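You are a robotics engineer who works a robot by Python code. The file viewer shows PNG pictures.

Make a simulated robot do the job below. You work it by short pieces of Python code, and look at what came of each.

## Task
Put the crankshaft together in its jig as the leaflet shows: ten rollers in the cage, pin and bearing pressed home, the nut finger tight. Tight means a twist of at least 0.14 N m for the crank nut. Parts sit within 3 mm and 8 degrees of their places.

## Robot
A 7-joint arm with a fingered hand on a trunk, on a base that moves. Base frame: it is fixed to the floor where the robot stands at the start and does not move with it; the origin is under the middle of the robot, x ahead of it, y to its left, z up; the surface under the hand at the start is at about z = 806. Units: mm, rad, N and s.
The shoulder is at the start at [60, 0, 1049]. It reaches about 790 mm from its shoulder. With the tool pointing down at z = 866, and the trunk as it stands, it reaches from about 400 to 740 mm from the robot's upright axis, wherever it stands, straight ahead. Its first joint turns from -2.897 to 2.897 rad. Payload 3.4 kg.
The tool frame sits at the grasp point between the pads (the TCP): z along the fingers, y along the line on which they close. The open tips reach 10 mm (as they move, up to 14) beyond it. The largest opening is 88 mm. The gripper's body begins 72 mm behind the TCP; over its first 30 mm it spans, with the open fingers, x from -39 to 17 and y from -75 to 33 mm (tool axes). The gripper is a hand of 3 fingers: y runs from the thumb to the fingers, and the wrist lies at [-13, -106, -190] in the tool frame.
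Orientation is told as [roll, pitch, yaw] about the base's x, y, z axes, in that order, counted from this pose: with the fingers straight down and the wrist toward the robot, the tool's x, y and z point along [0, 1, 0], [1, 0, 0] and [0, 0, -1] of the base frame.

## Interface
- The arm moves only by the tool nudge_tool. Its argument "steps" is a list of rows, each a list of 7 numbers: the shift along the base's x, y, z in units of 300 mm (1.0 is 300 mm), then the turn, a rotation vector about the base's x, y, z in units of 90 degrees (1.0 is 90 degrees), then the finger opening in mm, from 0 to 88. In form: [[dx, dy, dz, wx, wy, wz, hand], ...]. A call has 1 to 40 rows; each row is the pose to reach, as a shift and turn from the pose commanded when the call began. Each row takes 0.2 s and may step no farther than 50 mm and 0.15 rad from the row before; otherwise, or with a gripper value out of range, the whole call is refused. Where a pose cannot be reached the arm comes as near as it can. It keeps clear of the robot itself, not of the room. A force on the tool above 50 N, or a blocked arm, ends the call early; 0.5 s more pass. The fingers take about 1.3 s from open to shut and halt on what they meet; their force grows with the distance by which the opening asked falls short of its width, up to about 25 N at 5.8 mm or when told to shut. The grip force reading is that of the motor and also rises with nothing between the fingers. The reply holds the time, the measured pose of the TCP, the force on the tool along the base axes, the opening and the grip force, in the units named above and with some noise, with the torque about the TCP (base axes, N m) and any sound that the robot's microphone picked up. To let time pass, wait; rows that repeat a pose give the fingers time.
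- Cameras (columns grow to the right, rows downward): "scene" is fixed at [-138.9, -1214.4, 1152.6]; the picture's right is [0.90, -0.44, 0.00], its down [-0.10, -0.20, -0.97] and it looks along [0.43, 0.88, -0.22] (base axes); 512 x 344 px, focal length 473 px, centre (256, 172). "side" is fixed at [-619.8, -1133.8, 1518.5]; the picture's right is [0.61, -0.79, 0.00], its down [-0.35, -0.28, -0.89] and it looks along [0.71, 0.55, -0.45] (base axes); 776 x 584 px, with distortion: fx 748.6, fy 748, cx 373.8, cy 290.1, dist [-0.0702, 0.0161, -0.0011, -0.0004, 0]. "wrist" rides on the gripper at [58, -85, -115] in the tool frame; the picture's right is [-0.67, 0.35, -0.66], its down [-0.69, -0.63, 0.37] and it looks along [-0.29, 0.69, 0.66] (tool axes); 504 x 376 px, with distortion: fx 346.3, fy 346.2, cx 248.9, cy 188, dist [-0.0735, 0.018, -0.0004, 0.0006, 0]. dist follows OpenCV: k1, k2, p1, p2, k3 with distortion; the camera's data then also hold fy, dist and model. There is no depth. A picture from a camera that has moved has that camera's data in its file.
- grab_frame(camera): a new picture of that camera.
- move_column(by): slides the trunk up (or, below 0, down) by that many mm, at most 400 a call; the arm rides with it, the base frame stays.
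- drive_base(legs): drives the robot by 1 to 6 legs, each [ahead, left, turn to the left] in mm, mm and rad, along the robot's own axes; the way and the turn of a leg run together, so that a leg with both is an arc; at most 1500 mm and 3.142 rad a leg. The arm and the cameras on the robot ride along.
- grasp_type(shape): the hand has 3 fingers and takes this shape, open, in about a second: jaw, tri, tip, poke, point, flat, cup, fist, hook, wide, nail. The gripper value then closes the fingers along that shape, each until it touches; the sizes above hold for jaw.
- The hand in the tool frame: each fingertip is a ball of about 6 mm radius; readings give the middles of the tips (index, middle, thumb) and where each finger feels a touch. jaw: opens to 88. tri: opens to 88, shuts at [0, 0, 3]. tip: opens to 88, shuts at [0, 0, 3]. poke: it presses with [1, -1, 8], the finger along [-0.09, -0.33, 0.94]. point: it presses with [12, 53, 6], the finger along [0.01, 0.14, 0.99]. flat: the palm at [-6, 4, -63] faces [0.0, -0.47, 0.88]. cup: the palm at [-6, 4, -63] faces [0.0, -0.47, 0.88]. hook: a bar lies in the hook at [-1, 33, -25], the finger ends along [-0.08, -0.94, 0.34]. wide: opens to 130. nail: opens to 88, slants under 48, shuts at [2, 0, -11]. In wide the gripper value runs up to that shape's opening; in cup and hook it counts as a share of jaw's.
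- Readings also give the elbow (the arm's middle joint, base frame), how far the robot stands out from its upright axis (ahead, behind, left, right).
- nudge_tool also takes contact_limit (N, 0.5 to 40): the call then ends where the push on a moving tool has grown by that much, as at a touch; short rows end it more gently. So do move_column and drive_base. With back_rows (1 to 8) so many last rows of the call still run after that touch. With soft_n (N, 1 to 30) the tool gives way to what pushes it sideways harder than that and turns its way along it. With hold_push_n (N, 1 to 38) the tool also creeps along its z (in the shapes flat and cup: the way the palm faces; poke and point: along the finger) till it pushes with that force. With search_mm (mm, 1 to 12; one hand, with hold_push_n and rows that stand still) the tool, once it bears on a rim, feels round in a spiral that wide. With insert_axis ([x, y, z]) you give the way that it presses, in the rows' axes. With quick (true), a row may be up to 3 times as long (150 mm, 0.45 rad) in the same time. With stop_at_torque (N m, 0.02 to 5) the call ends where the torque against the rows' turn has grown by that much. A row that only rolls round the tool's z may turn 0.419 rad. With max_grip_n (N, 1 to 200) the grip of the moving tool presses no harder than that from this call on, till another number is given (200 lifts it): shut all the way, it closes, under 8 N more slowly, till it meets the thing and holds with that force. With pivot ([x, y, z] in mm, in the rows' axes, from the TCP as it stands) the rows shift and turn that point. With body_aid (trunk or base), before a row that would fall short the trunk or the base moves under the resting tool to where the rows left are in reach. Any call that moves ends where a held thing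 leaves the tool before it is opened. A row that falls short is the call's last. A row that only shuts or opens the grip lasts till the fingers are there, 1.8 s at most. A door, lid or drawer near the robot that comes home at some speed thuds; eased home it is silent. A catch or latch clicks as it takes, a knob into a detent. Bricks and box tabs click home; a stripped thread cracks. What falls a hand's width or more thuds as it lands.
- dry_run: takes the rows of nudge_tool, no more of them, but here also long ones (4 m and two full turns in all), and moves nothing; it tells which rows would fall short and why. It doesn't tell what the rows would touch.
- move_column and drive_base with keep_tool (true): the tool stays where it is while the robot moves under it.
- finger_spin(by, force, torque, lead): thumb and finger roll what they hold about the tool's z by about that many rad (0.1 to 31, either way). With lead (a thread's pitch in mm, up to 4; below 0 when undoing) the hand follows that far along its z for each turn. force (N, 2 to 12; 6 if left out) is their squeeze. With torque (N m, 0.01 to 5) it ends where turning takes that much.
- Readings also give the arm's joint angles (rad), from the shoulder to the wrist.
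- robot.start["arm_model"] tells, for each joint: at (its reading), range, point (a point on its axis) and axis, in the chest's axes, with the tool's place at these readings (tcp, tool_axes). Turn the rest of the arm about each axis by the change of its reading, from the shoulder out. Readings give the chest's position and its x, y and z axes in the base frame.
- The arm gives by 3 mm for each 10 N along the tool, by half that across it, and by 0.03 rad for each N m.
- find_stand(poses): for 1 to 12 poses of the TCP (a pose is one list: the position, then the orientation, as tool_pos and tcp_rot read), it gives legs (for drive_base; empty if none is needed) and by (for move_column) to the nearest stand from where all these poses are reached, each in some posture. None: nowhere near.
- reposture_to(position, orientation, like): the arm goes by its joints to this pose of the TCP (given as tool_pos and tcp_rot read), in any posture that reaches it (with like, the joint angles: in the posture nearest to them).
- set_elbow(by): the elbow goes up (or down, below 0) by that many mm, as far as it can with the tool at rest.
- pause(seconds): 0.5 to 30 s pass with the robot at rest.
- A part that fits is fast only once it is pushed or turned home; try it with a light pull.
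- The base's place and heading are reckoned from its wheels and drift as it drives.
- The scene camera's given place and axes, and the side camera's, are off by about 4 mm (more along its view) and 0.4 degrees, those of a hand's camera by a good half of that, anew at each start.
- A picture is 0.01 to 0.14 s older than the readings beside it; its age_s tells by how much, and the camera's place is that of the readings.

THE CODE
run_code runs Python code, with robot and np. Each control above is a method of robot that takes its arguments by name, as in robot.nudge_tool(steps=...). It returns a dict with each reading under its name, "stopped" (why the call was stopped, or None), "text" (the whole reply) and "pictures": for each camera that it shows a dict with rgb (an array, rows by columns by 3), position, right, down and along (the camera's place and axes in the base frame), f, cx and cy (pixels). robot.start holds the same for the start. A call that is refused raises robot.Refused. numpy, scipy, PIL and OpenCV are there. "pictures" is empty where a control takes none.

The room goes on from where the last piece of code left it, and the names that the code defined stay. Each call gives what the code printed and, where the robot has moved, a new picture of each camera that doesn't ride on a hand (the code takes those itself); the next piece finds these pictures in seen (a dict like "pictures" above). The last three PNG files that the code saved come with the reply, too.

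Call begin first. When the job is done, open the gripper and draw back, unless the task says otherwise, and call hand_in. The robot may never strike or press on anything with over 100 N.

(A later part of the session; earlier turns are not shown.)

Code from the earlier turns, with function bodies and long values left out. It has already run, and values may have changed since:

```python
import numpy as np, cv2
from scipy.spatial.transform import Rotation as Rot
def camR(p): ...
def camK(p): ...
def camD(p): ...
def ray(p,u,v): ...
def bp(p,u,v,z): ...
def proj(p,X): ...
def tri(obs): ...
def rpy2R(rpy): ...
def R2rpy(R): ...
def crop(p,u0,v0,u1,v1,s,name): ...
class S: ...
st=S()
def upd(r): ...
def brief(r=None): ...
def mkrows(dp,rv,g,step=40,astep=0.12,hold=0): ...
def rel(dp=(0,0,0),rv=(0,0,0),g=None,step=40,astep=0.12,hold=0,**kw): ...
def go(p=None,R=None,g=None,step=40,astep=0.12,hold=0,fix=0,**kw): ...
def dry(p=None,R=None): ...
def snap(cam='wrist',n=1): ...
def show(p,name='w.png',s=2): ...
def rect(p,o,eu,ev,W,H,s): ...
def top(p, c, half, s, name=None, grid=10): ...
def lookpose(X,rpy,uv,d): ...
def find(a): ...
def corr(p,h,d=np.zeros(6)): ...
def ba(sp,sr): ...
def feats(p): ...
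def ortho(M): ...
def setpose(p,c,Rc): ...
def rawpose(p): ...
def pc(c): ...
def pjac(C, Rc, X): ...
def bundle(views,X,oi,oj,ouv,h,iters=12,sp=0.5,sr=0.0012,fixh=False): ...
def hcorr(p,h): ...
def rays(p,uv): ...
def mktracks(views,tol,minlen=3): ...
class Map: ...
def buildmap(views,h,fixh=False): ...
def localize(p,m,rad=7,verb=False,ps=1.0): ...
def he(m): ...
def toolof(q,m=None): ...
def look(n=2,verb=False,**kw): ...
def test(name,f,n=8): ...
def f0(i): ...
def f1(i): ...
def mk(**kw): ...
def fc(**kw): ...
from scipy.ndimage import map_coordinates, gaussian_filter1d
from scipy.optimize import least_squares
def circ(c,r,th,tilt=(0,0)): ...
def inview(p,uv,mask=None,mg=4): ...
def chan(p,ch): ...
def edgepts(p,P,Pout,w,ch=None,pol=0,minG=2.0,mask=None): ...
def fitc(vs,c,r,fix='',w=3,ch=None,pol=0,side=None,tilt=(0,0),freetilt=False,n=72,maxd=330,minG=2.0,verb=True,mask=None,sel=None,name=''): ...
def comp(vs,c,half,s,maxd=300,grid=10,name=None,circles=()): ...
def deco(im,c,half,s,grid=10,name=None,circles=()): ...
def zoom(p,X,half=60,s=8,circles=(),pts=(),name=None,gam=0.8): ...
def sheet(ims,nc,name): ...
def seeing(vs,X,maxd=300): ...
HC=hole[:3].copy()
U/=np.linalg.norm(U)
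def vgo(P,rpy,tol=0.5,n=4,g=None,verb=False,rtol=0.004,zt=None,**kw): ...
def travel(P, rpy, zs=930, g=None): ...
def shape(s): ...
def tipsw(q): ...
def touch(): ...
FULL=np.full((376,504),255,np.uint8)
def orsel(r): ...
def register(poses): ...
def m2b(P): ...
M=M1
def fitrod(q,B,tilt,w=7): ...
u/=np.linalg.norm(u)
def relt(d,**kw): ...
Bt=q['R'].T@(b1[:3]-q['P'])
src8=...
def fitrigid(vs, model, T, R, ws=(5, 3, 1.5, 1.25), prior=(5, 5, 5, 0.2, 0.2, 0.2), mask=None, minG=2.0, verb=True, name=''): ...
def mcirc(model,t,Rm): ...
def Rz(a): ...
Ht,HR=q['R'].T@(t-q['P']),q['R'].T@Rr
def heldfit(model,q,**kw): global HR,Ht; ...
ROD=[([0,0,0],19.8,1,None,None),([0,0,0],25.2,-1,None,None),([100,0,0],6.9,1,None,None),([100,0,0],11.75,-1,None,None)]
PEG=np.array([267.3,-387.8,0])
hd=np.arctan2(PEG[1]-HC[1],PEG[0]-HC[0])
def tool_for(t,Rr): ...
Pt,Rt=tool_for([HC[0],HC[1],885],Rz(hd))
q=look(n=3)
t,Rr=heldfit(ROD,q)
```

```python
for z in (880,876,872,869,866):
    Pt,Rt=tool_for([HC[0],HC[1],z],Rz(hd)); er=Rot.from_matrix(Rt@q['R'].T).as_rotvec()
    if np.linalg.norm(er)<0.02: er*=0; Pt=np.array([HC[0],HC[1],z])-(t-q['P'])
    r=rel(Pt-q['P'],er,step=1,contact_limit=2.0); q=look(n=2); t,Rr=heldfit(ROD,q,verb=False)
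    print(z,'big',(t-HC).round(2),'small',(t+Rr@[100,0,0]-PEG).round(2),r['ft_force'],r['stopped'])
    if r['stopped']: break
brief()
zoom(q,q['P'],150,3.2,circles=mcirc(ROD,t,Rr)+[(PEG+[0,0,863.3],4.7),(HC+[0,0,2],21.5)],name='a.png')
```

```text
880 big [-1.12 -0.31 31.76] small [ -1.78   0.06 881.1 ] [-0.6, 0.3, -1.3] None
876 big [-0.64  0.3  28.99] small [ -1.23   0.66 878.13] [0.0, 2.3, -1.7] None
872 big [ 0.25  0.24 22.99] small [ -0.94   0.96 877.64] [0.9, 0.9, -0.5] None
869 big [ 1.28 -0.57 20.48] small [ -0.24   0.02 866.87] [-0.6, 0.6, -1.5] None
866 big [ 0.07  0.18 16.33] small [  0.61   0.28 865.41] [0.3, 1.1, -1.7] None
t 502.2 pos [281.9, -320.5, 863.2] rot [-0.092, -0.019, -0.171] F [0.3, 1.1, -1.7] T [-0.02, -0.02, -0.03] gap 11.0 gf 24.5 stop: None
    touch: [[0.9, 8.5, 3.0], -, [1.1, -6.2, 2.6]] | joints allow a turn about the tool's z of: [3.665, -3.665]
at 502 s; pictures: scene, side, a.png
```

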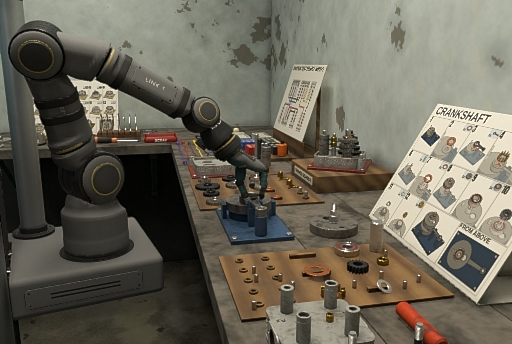

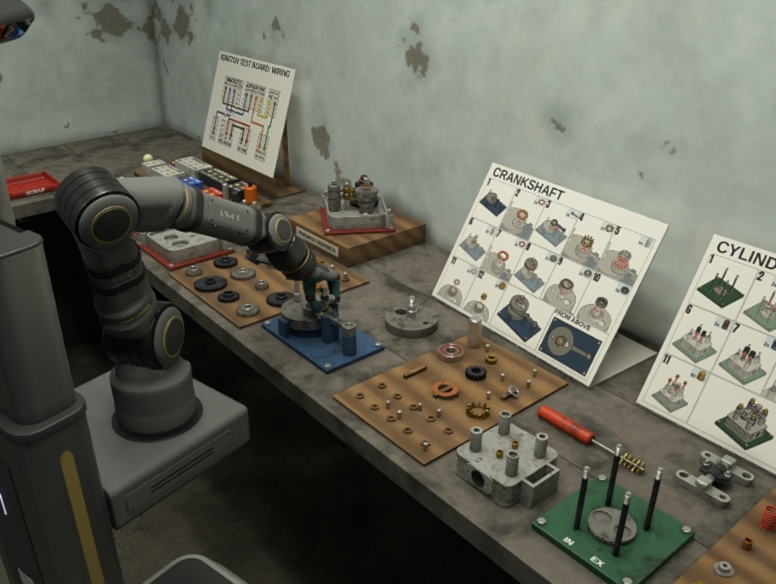

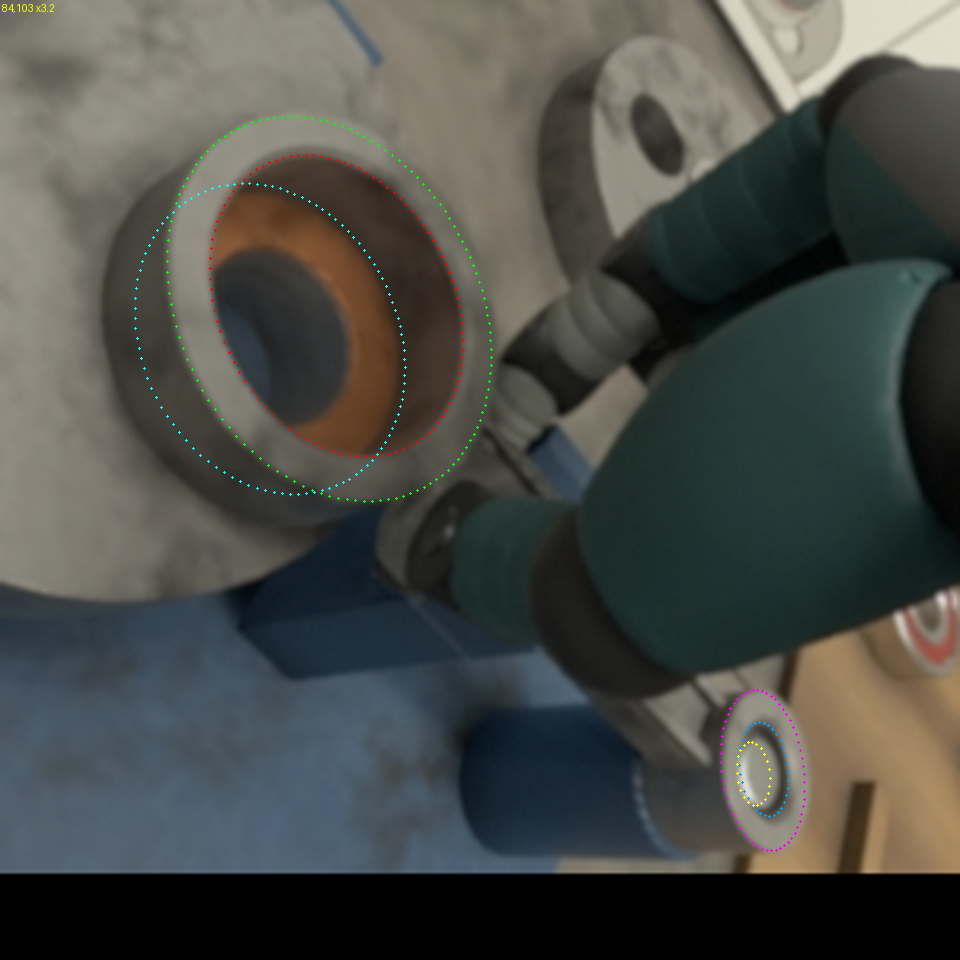

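```python
rel(g=22,hold=2); brief(); touch(); rel([0,0,25],step=2,contact_limit=3); brief()
rel([0,0,15]); ck=[]
for t_,r_ in [([268,-335,915],[0,0.1,-0.25]),([260,-325,915],[0,0,-0.8]),([290,-345,915],[0,0,0.2])]:
    tx=dry(t_,r_)
    if not tx.startswith('every'): print('skip',tx[:150]); continue
    go(t_,r_,hold=1); ck.append(look(n=3,verb=True))
t,Rr=fitrigid(ck,ROD,[HC[0],HC[1],865.5],Rz(hd)); print(t-HC,t+Rr@[100,0,0]-PEG)
bi=fitc(ck,t,19.8,w=1.5,pol=1,name='bore'); bo=fitc(ck,t,25.2,w=1.5,pol=-1,name='outer')
sheet([zoom(q,t+20*U,100,2.6,circles=mcirc(ROD,t,Rr)) for q in ck],3,'a.png')
```

```text
t 503.8 pos [282.0, -320.6, 863.1] rot [-0.094, -0.02, -0.169] F [-0.24, 0.55, -0.09] T [0.0, -0.04, -0.01] gap 22.2 gf 0.0 stop: None
    touch: [-, -, [-4.4, -14.4, 3.4]] | joints allow a turn about the tool's z of: [3.665, -3.665]
    ['touch: [-, -, [-4.4, -14.4, 3.4]]'] [[1.0, 14.8, 3.3], [-6.9, -2.0, -50.0], [0.0, -16.6, 2.3]]
t 506.9 pos [279.8, -319.3, 887.7] rot [-0.094, -0.02, -0.169] F [-0.3, -0.9, -0.3] T [0.0, -0.05, -0.03] gap 25.5 gf 0.2 stop: None
    joints allow a turn about the tool's z of: [3.665, -3.491]
loc n 290 / 320 med 0.2 d [-0.403  0.389  0.028] [-0.323  0.213 -0.846] sd tcp [0.031 0.029 0.114]
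loc n 257 / 288 med 0.23 d [-0.007  0.397  0.618] [-0.07  -0.398  1.097] sd tcp [0.037 0.033 0.124]
loc n 108 / 129 med 0.29 d [ 0.156 -1.282 -0.36 ] [-0.808  0.128 -2.924] sd tcp [0.049 0.055 0.131]
 T [ 288.94 -289.79  865.49] rot [-0.009 -0.029 -1.605] n 476 med 0.4
[-0.717  0.329 17.408] [ 18.188  -1.891 868.353]
bore c [ 289.36 -289.83  863.83] r 20.21  views 3 n 215 med 0.31
outer c [ 289.05 -289.75  865.86] r 25.22  views 3 n 189 med 0.18
at 513 s; pictures: scene, side, a.png
```

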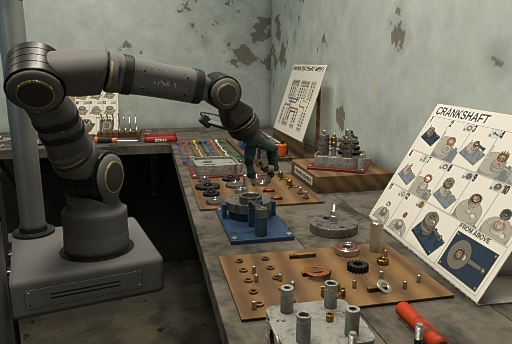

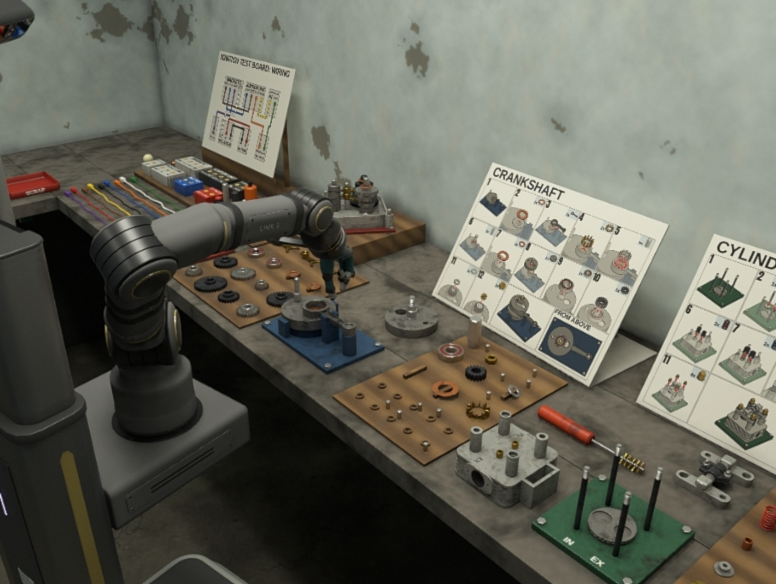

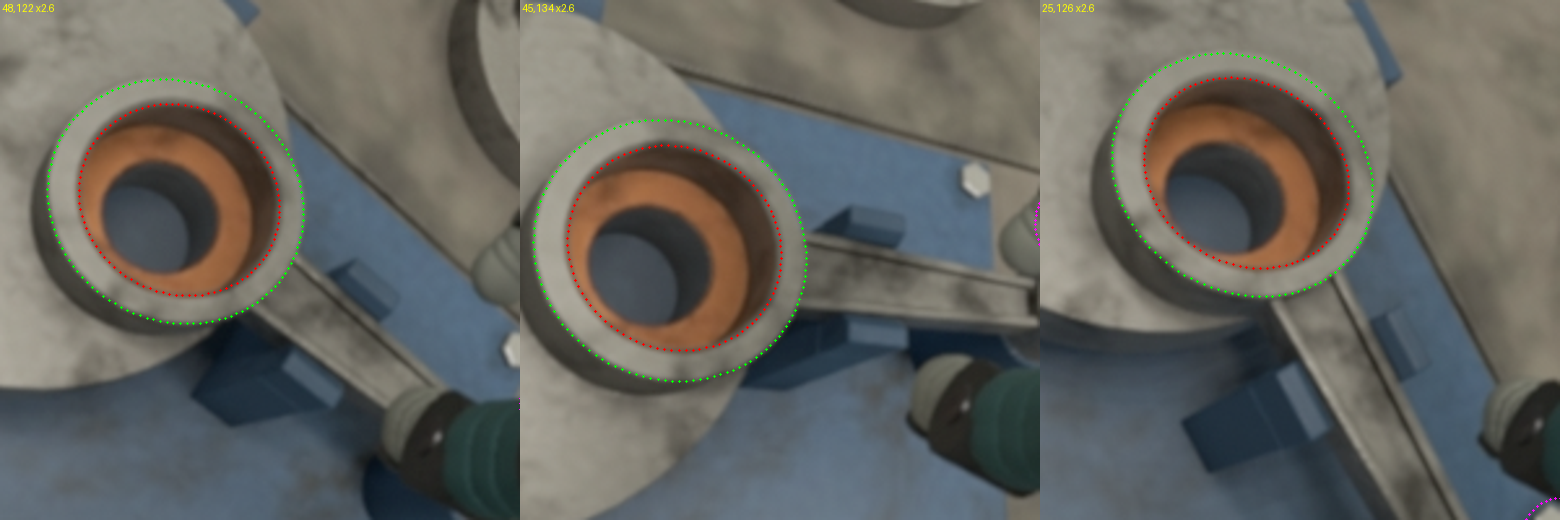

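```python
go([380,-330,980],[0,0,-0.2])
upd(robot.drive_base(legs=[[-100,-110,0]])); print(st.r['robot x, y, heading'])
upd(robot.reposture_to(position=[320,-400,980],orientation=[0,0,-0.2],like=[0.17,0.1,0,1.7,0,0.8,0])); print(st.r['joint angles'])
register([([290,-330,950],[0,0,-0.3]),([270,-320,930],[0,0,-0.7]),([290,-335,930],[0,0,0.1]),([280,-315,925],[0,0,-0.3])]); print(M.off,m2b(HC)-HC)
CG=np.array([253,-660,810.]); cv=[]
go([270,-500,940],[0,0,-0.4])
for rpy,uv,d in [([0,0,-0.3],(150,220),175),([0,0.25,-0.5],(130,200),175),([0,0,-0.9],(150,220),175),([0,0.15,-1.25],(130,230),175),([0,0,0.1],(170,200),185),([0,0.1,-0.6],(90,270),170)]:
    t_=lookpose(CG,rpy,uv,d); print(t_)
```

```text
[-195.8, -326.3, 0.003]
[0.079, 0.047, -0.106, 1.695, -0.007, 0.757, 0.021]
loc n 267 / 301 med 0.21 d [ 0.646 -0.874 -0.189] [-0.768 -0.243  0.373] sd tcp [0.038 0.044 0.151]
loc n 309 / 348 med 0.22 d [-0.161 -0.693  0.374] [-0.211 -1.265  0.365] sd tcp [0.033 0.034 0.129]
loc n 142 / 158 med 0.25 d [ 3.278 -1.558  0.506] [0.37  0.517 1.435] sd tcp [0.041 0.046 0.127]
loc n 293 / 318 med 0.19 d [ 0.793 -0.881  0.625] [-0.956  0.044  3.416] sd tcp [0.031 0.029 0.121]
turn [[-0.768 -0.243 -0.219]
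 [-0.211 -1.266 -0.228]
 [ 0.37   0.517  0.842]
 [-0.956  0.044  2.823]]
shift [[ 0.842 -0.667 -0.652]
 [ 0.075 -0.51  -0.088]
 [ 3.424 -1.312  0.044]
 [ 1.009 -0.662  0.163]]
[ 1.338 -0.788 -0.133  0.     0.     0.001] [-1.571  0.556  0.133]
[ 239.309 -689.45   843.95 ]
[ 233.742 -701.298  845.17 ]
[ 225.071 -676.576  843.95 ]
[ 222.013 -680.234  848.136]
[ 234.779 -692.332  844.476]
[ 258.039 -708.721  851.539]
at 527 s; pictures: scene, side
```

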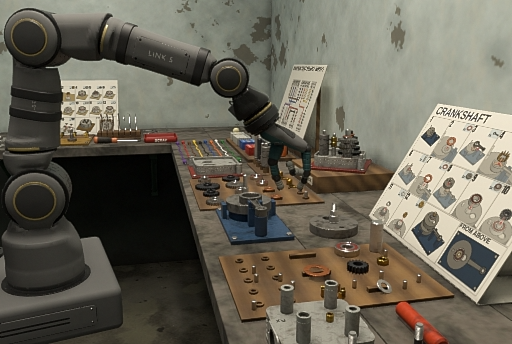

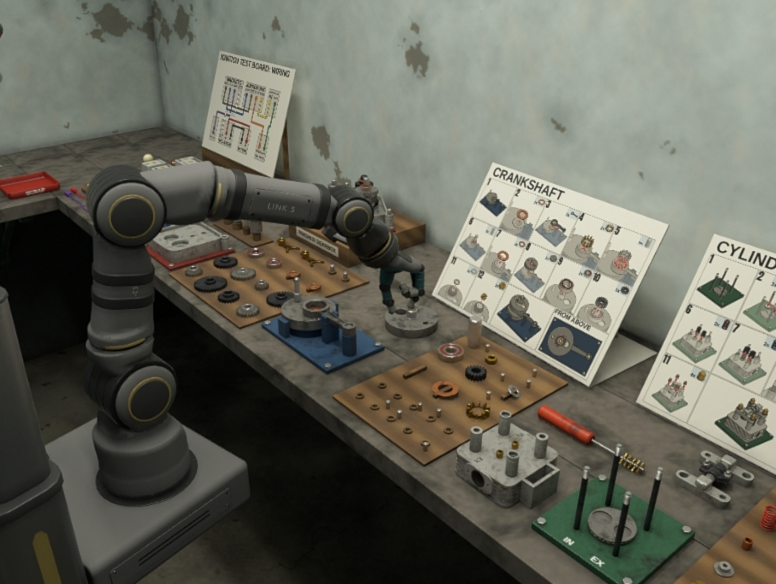

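```python
rel(g=20,hold=1)
go([240,-660,900],[0,0,-0.3])
for rpy,uv,d in [([0,0,-0.3],(150,215),178),([0,0.2,-0.6],(150,205),182),([0,0,-0.9],(150,220),178),([0,0.15,-1.25],(135,230),178),([0,0,0.1],(175,205),188)]:
    t_=lookpose(CG,rpy,uv,d); tx=dry(t_,rpy)
    if not tx.startswith('every'): print('skip',tx[:150]); continue
    r=go(t_,rpy,step=15,hold=1,contact_limit=None) if False else go(t_,rpy,step=15,hold=1); cv.append(look(n=4,verb=True))
sheet([zoom(q,CG,55,4.6) for q in cv],3,'a.png')
```

```text
loc n 68 / 109 med 0.47 d [-1.038  2.384  1.383] [ 1.533 -0.656 -1.233] sd tcp [0.116 0.057 0.187]
loc n 52 / 85 med 0.45 d [-0.247 -0.46  -0.008] [-1.083 -0.197  0.124] sd tcp [0.104 0.064 0.221]
loc n 81 / 109 med 0.35 d [-0.943  0.795 -0.614] [-0.406  1.489  1.173] sd tcp [0.137 0.076 0.188]
loc n 9 / 11 med 0.18 d [ 0.428  0.288 -0.451] [-0.259  0.025  0.135] sd tcp [0.127 0.166 0.331]
loc n 87 / 112 med 0.34 d [ 0.272 -0.419 -0.103] [-0.405 -0.607 -1.913] sd tcp [0.137 0.108 0.218]
at 539 s; pictures: scene, side, a.png
```

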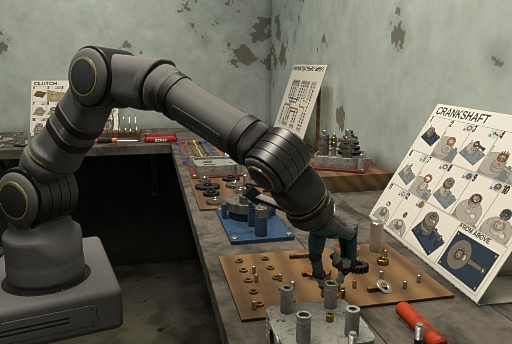

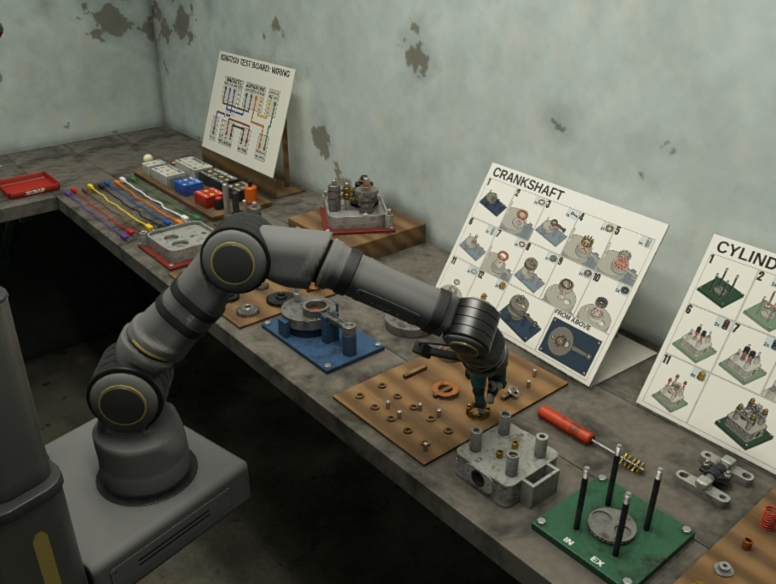

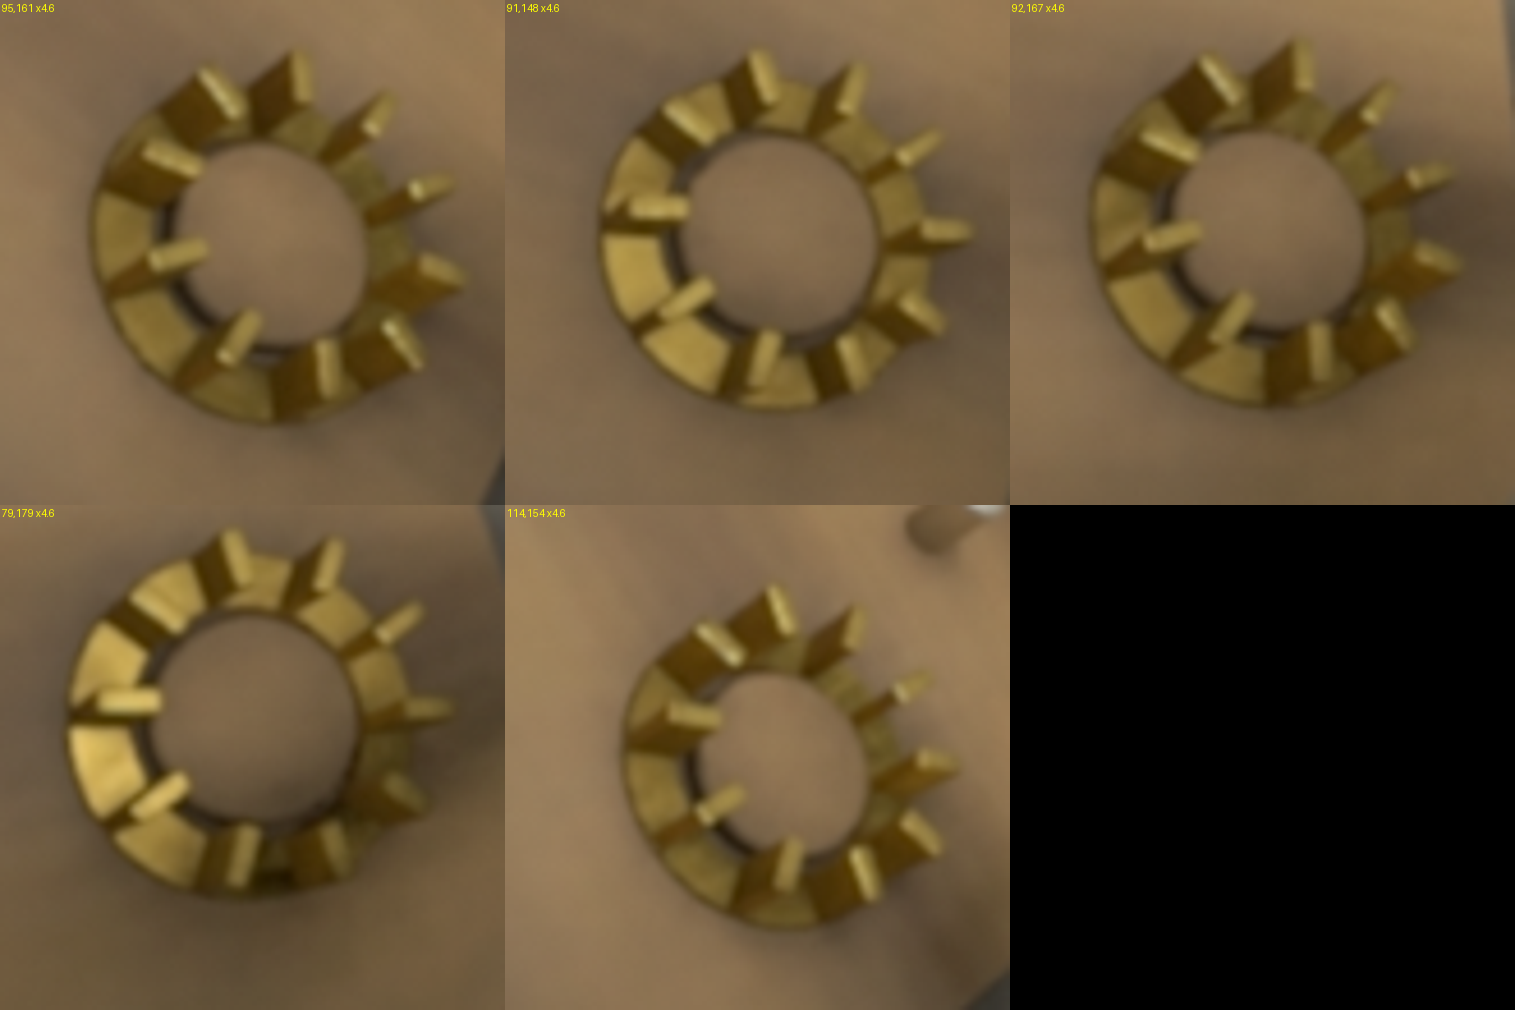

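```python
YB=[0.5,0.5,-1]
co=fitc(cv,[253,-660,805],19,w=4,ch=[0.3,1,-1.6],pol=-1,side='near',name='outer near'); cf=fitc(cv,[253,-660,806],19,w=4,ch=[-0.7,1,-0.6],pol=-1,side='far',name='outer far')
ci=fitc(cv,[253,-660,805],12.5,w=3,ch=[0,0,1],pol=-1,side='far',name='inner far'); cn=fitc(cv,[253,-660,807],12.5,w=3,ch=[0,0,1],pol=-1,side='near',name='inner near')
Z=lambda k,x,y:(cv[k],[95,91,92,79,114][k]+(x-[0,505,1010,0,505][k])/4.6-.5,[161,148,167,179,154][k]+(y-[0,0,0,505,505][k])/4.6-.5)
print(tri([Z(0,177,255),Z(1,687,299),Z(2,1230,316),Z(4,693,715)])[0], tri([Z(0,172,160),Z(1,660,209),Z(2,1172,238),Z(4,720,645)])[0])
sheet([comp(cv,np.array([253,-660,z]),25,10,grid=5) for z in (806,808,815,816.5,818,819.5)],3,'a.png')
```

```text
outer near c [ 256.18 -662.75  805.97] r 18.47  views 5 n 105 med 0.17
outer far c [  188.71 -1841.57 -2084.53] r 209.09  views 1 n 6 med 0.02
inner far c [ 256.14 -662.72  808.27] r 10.99  views 5 n 152 med 0.16
inner near c [ 252.88 -656.69  817.93] r 12.89  views 3 n 20 med 0.19
[ 245.863 -650.691  816.425] [ 254.698 -647.015  816.305]
at 539 s; pictures: a.png
```

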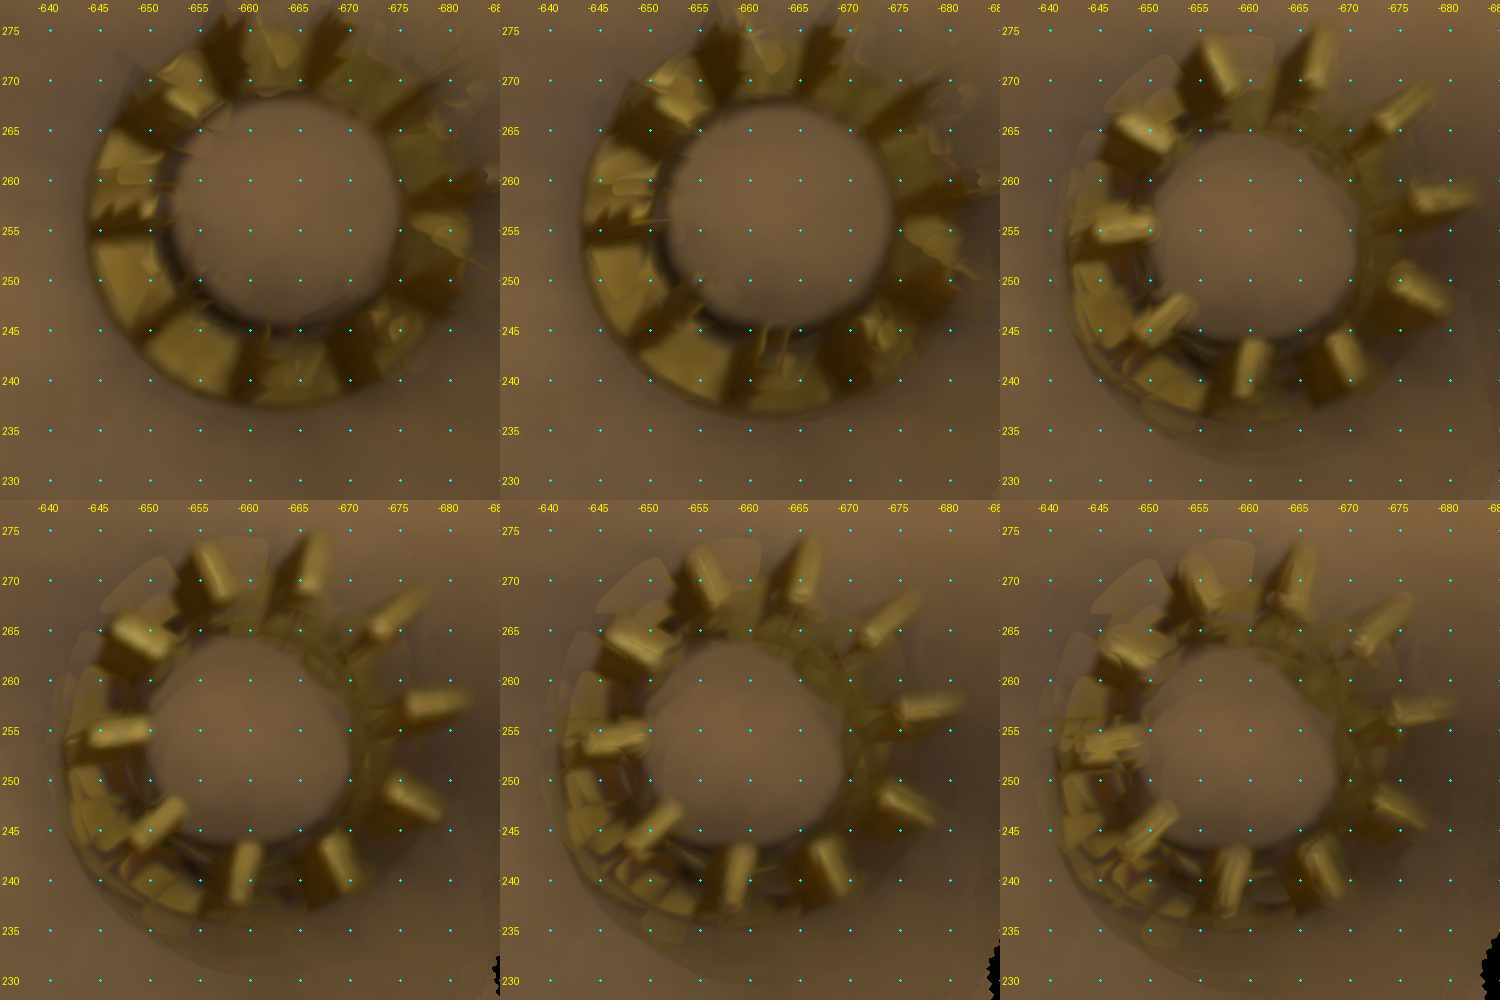

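```python
CGc=np.array([256.2,-662.7,804.2]); yaw=np.radians(-31); Rg=rpy2R([0,0,yaw]); T=CGc-Rg@np.array([0.3,0.8,0])
def cagepts(t,Rm):
    return [t+Rm@np.array([r*np.cos(a),r*np.sin(a),12.1]) for a in np.radians(18+36*np.arange(10)) for r in (13.2,18.3)]
travel([T[0],T[1],840],[0,0,yaw],zs=850,g=44)
q=vgo([T[0],T[1],829],[0,0,yaw],rtol=0.008); q=vgo([T[0],T[1],818.6],[0,0,yaw],contact_limit=2,zt=0.5); brief(); q=look(n=3)
a=zoom(q,CGc+[0,0,8],70,5,circles=[(CGc+[0,0,1.5],18.6)],pts=tipsw(q)+cagepts(CGc,Rz(yaw)))
rel(g=0,hold=3,max_grip_n=3); brief(); touch(); q=look(n=3)
sheet([a,zoom(q,CGc+[0,0,8],70,5,circles=[(CGc+[0,0,1.5],18.6)],pts=tipsw(q)+cagepts(CGc,Rz(yaw)))],2,'a.png')
```

```text
at [ 255.39 -662.53  828.43] rpy [-0.    -0.001 -0.539] err [-0.03 -0.02  0.57] n 82 sd [0.08 0.04 0.16]
at [ 254.94 -662.69  818.97] rpy [-0.001 -0.001 -0.54 ] err [ 0.42  0.14 -0.37] n 76 sd [0.09 0.05 0.16]
t 544.0 pos [252.9, -662.8, 819.0] rot [0.001, -0.001, -0.54] F [-0.7, -0.2, 0.3] T [-0.01, 0.04, -0.01] gap 42.8 gf 0.1 stop: None
    joints allow a turn about the tool's z of: [2.269, -1.745]
t 546.1 pos [255.4, -663.2, 821.3] rot [-0.001, -0.002, -0.539] F [2.07, -0.9, 0.51] T [-0.04, -0.05, -0.02] gap 15.7 gf 2.5 stop: None
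    touch: [[0.1, 12.8, 5.0], -, [-1.9, -19.8, 3.4]] | joints allow a turn about the tool's z of: [2.269, -1.745]
    ['touch: [[0.1, 12.8, 5.0], -, [-1.9, -19.8, 3.4]]'] [[0.6, 13.9, 4.6], [-6.4, -2.8, -40.1], [-0.2, -24.2, 1.7]]
at 546 s; pictures: scene, side, a.png
```

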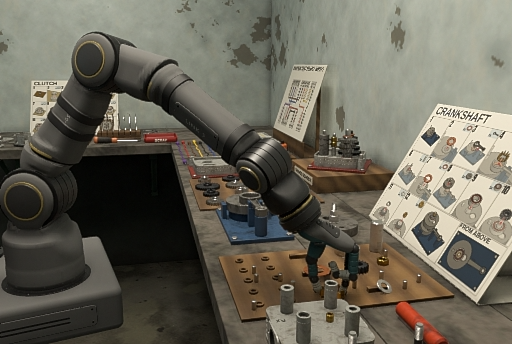

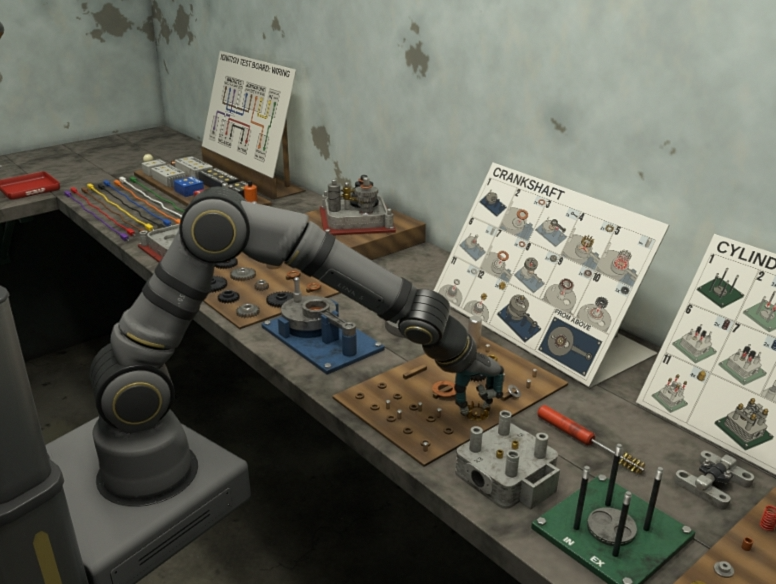

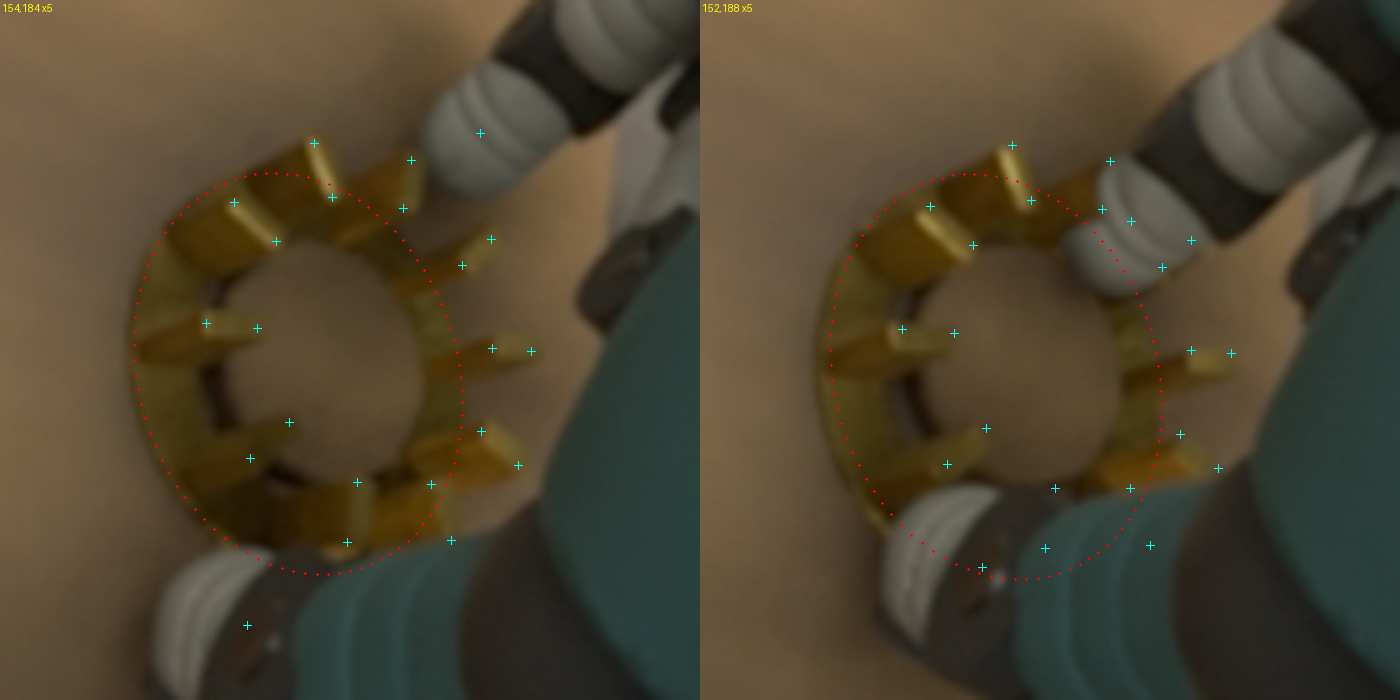

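```python
relt([0,1.0,0],hold=2); brief(); touch()
rel([0,0,9],step=1,hold=2); brief(); touch(); q=look(n=3)
zoom(q,q['P']-[0,0,8],70,6,pts=tipsw(q),name='a.png')
```

```text
t 546.9 pos [256.4, -663.7, 819.9] rot [-0.002, -0.003, -0.541] F [3.7, -2.75, 2.18] T [-0.02, 0.01, -0.04] gap 10.0 gf 2.9 stop: None
    touch: [[0.5, 11.8, 5.3], -, [-0.4, -20.3, 3.3]] | joints allow a turn about the tool's z of: [2.269, -1.571]
    ['touch: [[0.5, 11.8, 5.3], -, [-0.4, -20.3, 3.3]]'] [[-0.2, 12.1, 5.1], [-6.7, -3.5, -44.6], [0.1, -23.0, 2.2]]
t 549.1 pos [255.7, -662.7, 828.6] rot [0.001, 0.0, -0.538] F [0.13, 0.28, -0.29] T [-0.01, 0.0, 0.02] gap 7.5 gf 3.7 stop: None
    touch: [[0.2, 4.5, 3.6], -, [-1.8, -24.0, 8.5]] | joints allow a turn about the tool's z of: [2.094, -1.571]
    ['touch: [[0.2, 4.5, 3.6], -, [-1.8, -24.0, 8.5]]'] [[0.5, 4.7, 3.5], [-7.3, -3.1, -45.6], [0.1, -23.0, 2.2]]
at 549 s; pictures: scene, side, a.png
```

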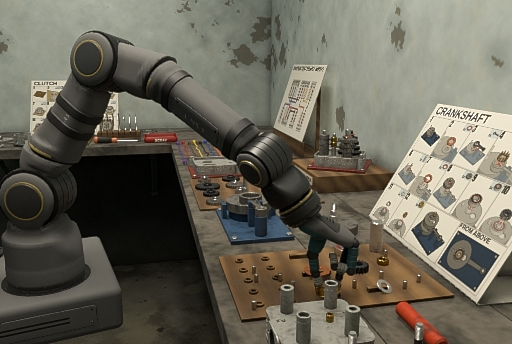

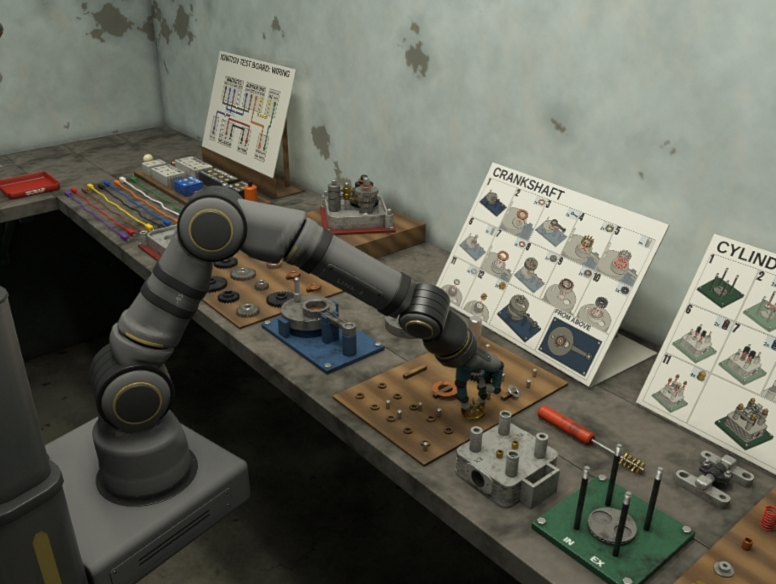

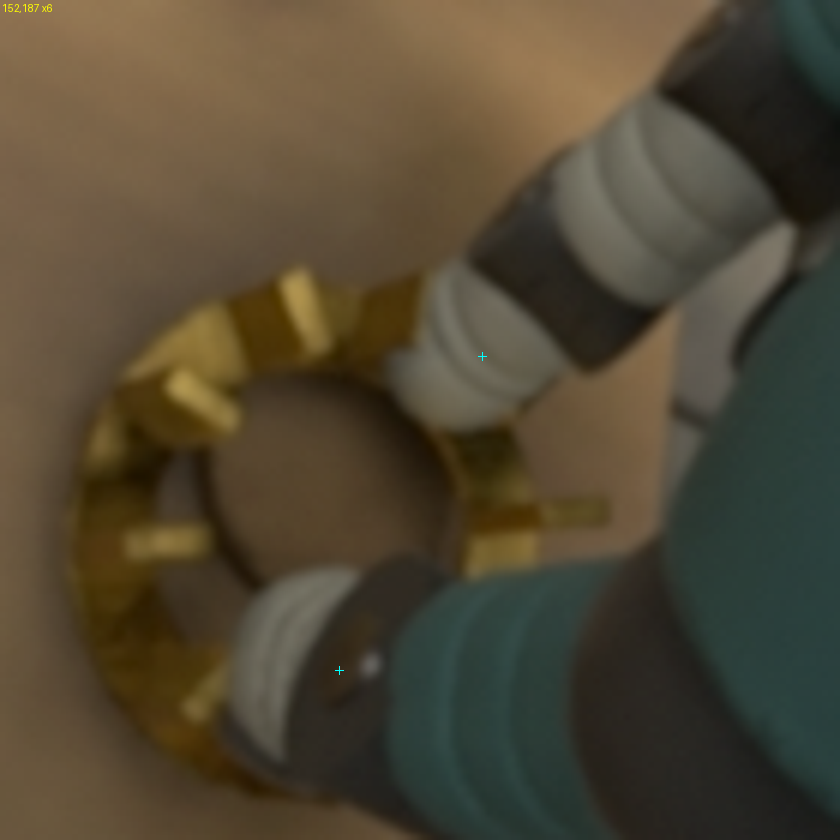

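```python
ims=[]
for g,dz in [(16,-2),(24,-2),(32,-2),(44,0)]:
    rel([0,0,dz],g=g,hold=2,step=1); brief(); touch(); q=look(n=2); ims.append(zoom(q,CGc+[0,0,8],70,4,circles=[(CGc+[0,0,1.5],18.6)],pts=tipsw(q)))
sheet(ims,2,'a.png')
```

```text
t 550.6 pos [256.8, -661.7, 826.6] rot [0.001, 0.0, -0.538] F [-0.93, -0.08, 0.36] T [-0.03, 0.03, 0.02] gap 21.8 gf 3.0 stop: None
    touch: [[2.7, 18.5, 8.5], -, [0.4, -14.0, 8.5]] | joints allow a turn about the tool's z of: [2.269, -1.571]
    ['touch: [[2.7, 18.5, 8.5], -, [0.4, -14.0, 8.5]]'] [[-0.4, 17.0, 2.8], [-8.0, -3.1, -42.6], [0.5, -12.3, 1.6]]
t 551.5 pos [256.4, -662.6, 824.0] rot [0.001, 0.0, -0.538] F [-0.24, -0.35, 0.52] T [-0.01, 0.02, 0.0] gap 24.5 gf 0.1 stop: None
    touch: [[3.5, 16.6, 6.2], -, -] | joints allow a turn about the tool's z of: [2.269, -1.571]
    ['touch: [[3.5, 16.6, 6.2], -, -]'] [[0.2, 17.5, 2.6], [-7.0, -2.9, -40.3], [-0.1, -18.4, 3.4]]
t 552.4 pos [256.1, -661.4, 823.3] rot [-0.001, 0.0, -0.538] F [0.1, -0.32, -0.42] T [-0.03, 0.0, -0.02] gap 32.6 gf 0.0 stop: None
    joints allow a turn about the tool's z of: [2.269, -1.571]
    [] [[-0.6, 21.8, 2.5], [-7.0, -2.9, -40.3], [-0.3, -22.7, 3.1]]
t 553.6 pos [256.1, -661.4, 823.3] rot [0.001, 0.0, -0.538] F [0.05, -0.1, 0.14] T [0.01, 0.03, -0.01] gap 42.2 gf 0.0 stop: None
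    joints allow a turn about the tool's z of: [2.269, -1.571]
    [] [[0.1, 28.3, 3.5], [-7.0, -2.9, -40.3], [0.4, -28.2, 3.5]]
at 554 s; pictures: scene, side, a.png
```

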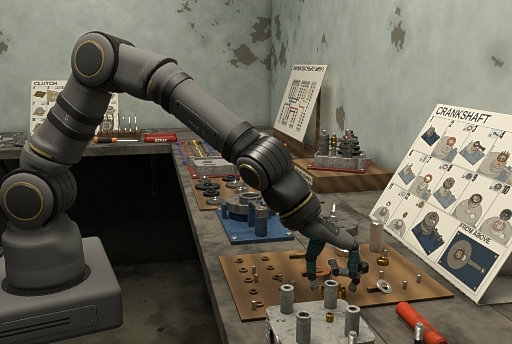

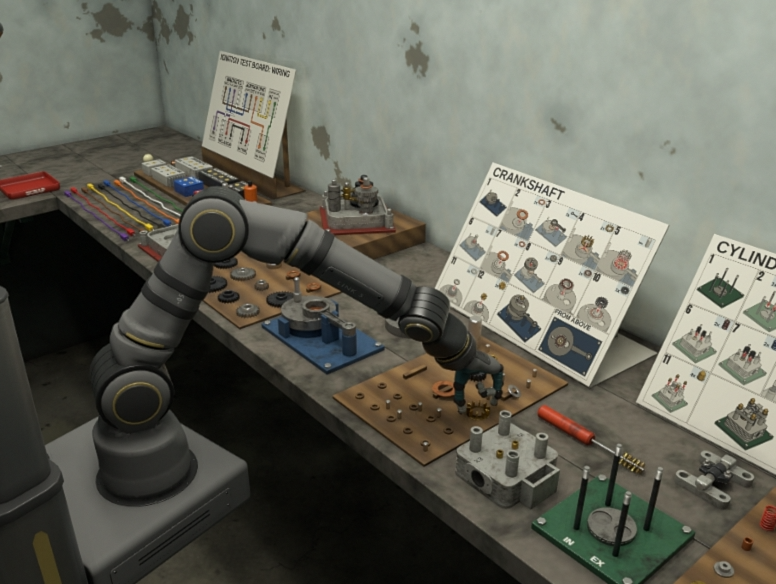

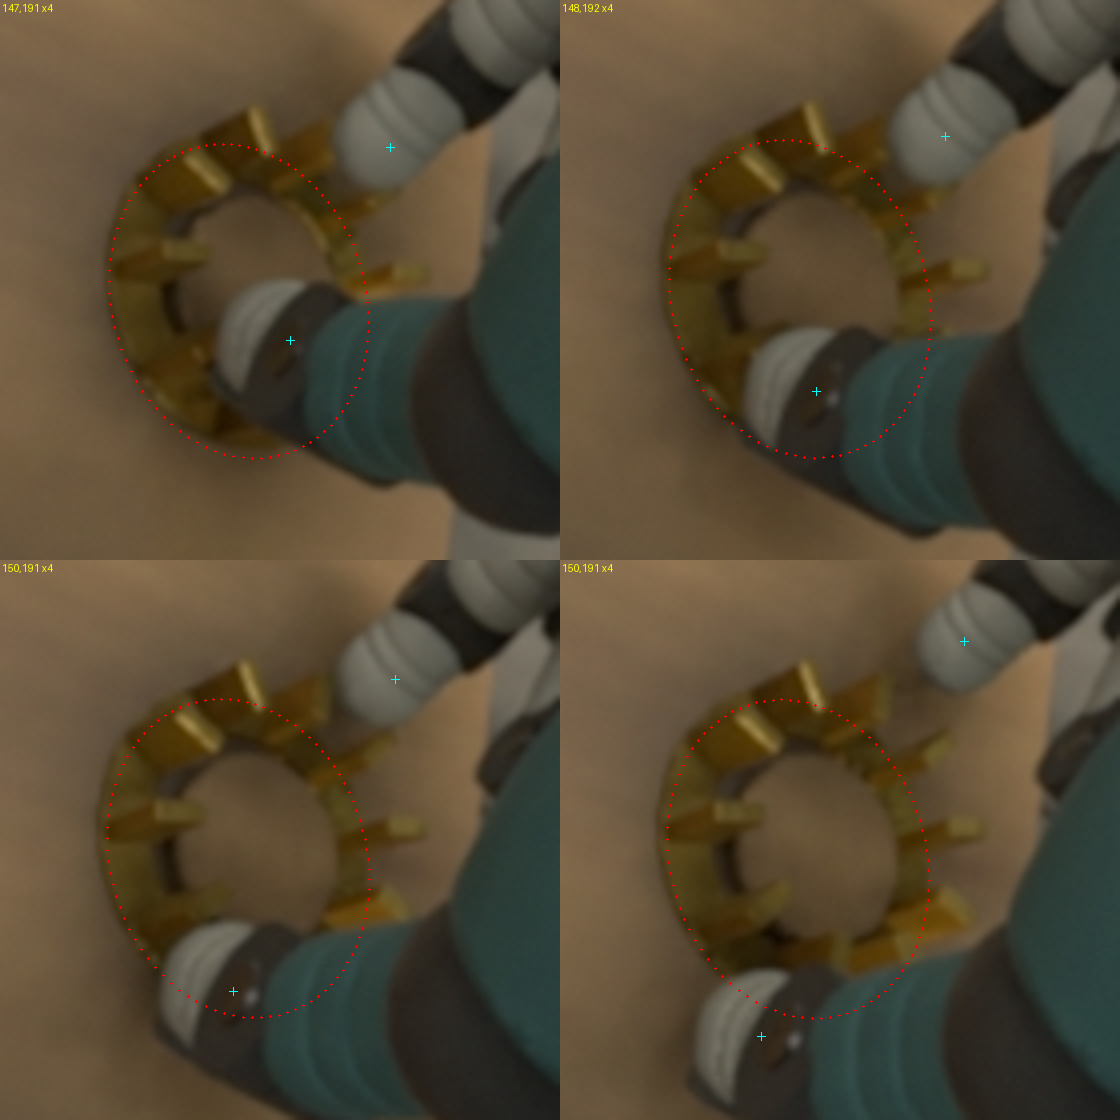

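```python
rel([0,0,25],step=5); shape('tri'); rel(g=46,hold=2,max_grip_n=2)
def cagefit(vs,c,ang,tilt=(0,0),free=(1,1,0,1,0,0),verb=True,mask=None):
    # maximise the brightness of the wall tops against their sides
    from scipy.optimize import minimize
    free=np.array(free,bool); x0=np.r_[c,ang,tilt].astype(float); sc=np.array([1,1,1,.06,.06,.06])
    a=np.radians(18+36*np.arange(10))[:,None]; rr=np.linspace(13.8,17.8,5)[None,:]
    def P(off): return np.stack([rr*np.cos(a)-off*np.sin(a),rr*np.sin(a)+off*np.cos(a),0*a*rr+11.9],2).reshape(-1,3)
    L=[P(0),P(1.9),P(-1.9)]; Is=[cv2.GaussianBlur(p['rgb'].astype(np.float32)@np.array([.3,1,-.6],np.float32),(0,0),0.6) for p in vs]
    def val(y):
        x=x0.copy(); x[free]+=y*sc[free]; Rm=Rot.from_rotvec([x[4],x[5],0]).as_matrix()@Rz(x[3]); s=0
        for p,I in zip(vs,Is):
            U_=[proj(p,x[:3]+l@Rm.T) for l in L]; ok=inview(p,U_[0],mask); v=[map_coordinates(I,[u[:,1],u[:,0]],order=1,mode='nearest') for u in U_]
            s+=(np.tanh((v[0]-0.5*(v[1]+v[2]))/25)*ok).sum()
        return -s
    best=None
    for k in range(8):
        y0=np.random.randn(free.sum())*(0.7 if k else 0); o=minimize(val,y0,method='Nelder-Mead',options=dict(initial_simplex=y0+np.vstack([np.zeros(free.sum()),0.5*np.eye(free.sum())]),xatol=.02,fatol=.02))
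        if best is None or o.fun<best.fun: best=o
    x=x0.copy(); x[free]+=best.x*sc[free]
    if verb: print('cage c',x[:3].round(2),'pocket angle',np.degrees(x[3]).round(1),'tilt',x[4:].round(3),'score',round(-best.fun/len(vs),1))
    return x
x=cagefit(cv,CGc,np.radians(-31),free=(1,1,1,1,0,0))
q=look(n=3); x=cagefit([q],x[:3],x[3],mask=FULL); CGc=x[:3].copy(); yaw=x[3]; Rg=rpy2R([0,0,yaw]); T=CGc-Rg@np.array([0.0,0.4,0])
a=zoom(q,CGc+[0,0,8],60,5,circles=[(CGc+[0,0,1.5],18.6)],pts=tipsw(q)+cagepts(CGc,Rz(yaw)))
q=vgo([T[0],T[1],828],[0,0,yaw],rtol=0.012); q=vgo([T[0],T[1],817.6],[0,0,yaw],contact_limit=2,zt=0.5,tol=0.4,n=6); brief(); q=look(n=3)
sheet([a,zoom(q,CGc+[0,0,8],60,5,circles=[(CGc+[0,0,1.5],18.6)],pts=tipsw(q)+cagepts(CGc,Rz(yaw)))],2,'a.png')
```

```text
cage c [ 256.28 -663.02  804.35] pocket angle -30.6 tilt [0. 0.] score 45.1
cage c [ 257.29 -662.25  804.35] pocket angle -30.6 tilt [0. 0.] score 29.5
at [ 257.13 -662.34  827.41] rpy [-0.    -0.001 -0.539] err [-0.18  0.3   0.59] n 88 sd [0.07 0.04 0.15]
at [ 256.46 -662.38  818.21] rpy [-0.001 -0.001 -0.539] err [ 0.48  0.34 -0.61] n 76 sd [0.09 0.04 0.15]
t 564.2 pos [255.0, -662.5, 817.4] rot [-0.001, 0.0, -0.538] F [0.4, -0.1, -0.2] T [-0.02, 0.02, -0.02] gap 45.9 gf 0.1 stop: None
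    joints allow a turn about the tool's z of: [2.269, -1.571]
at 564 s; pictures: scene, side, a.png
```

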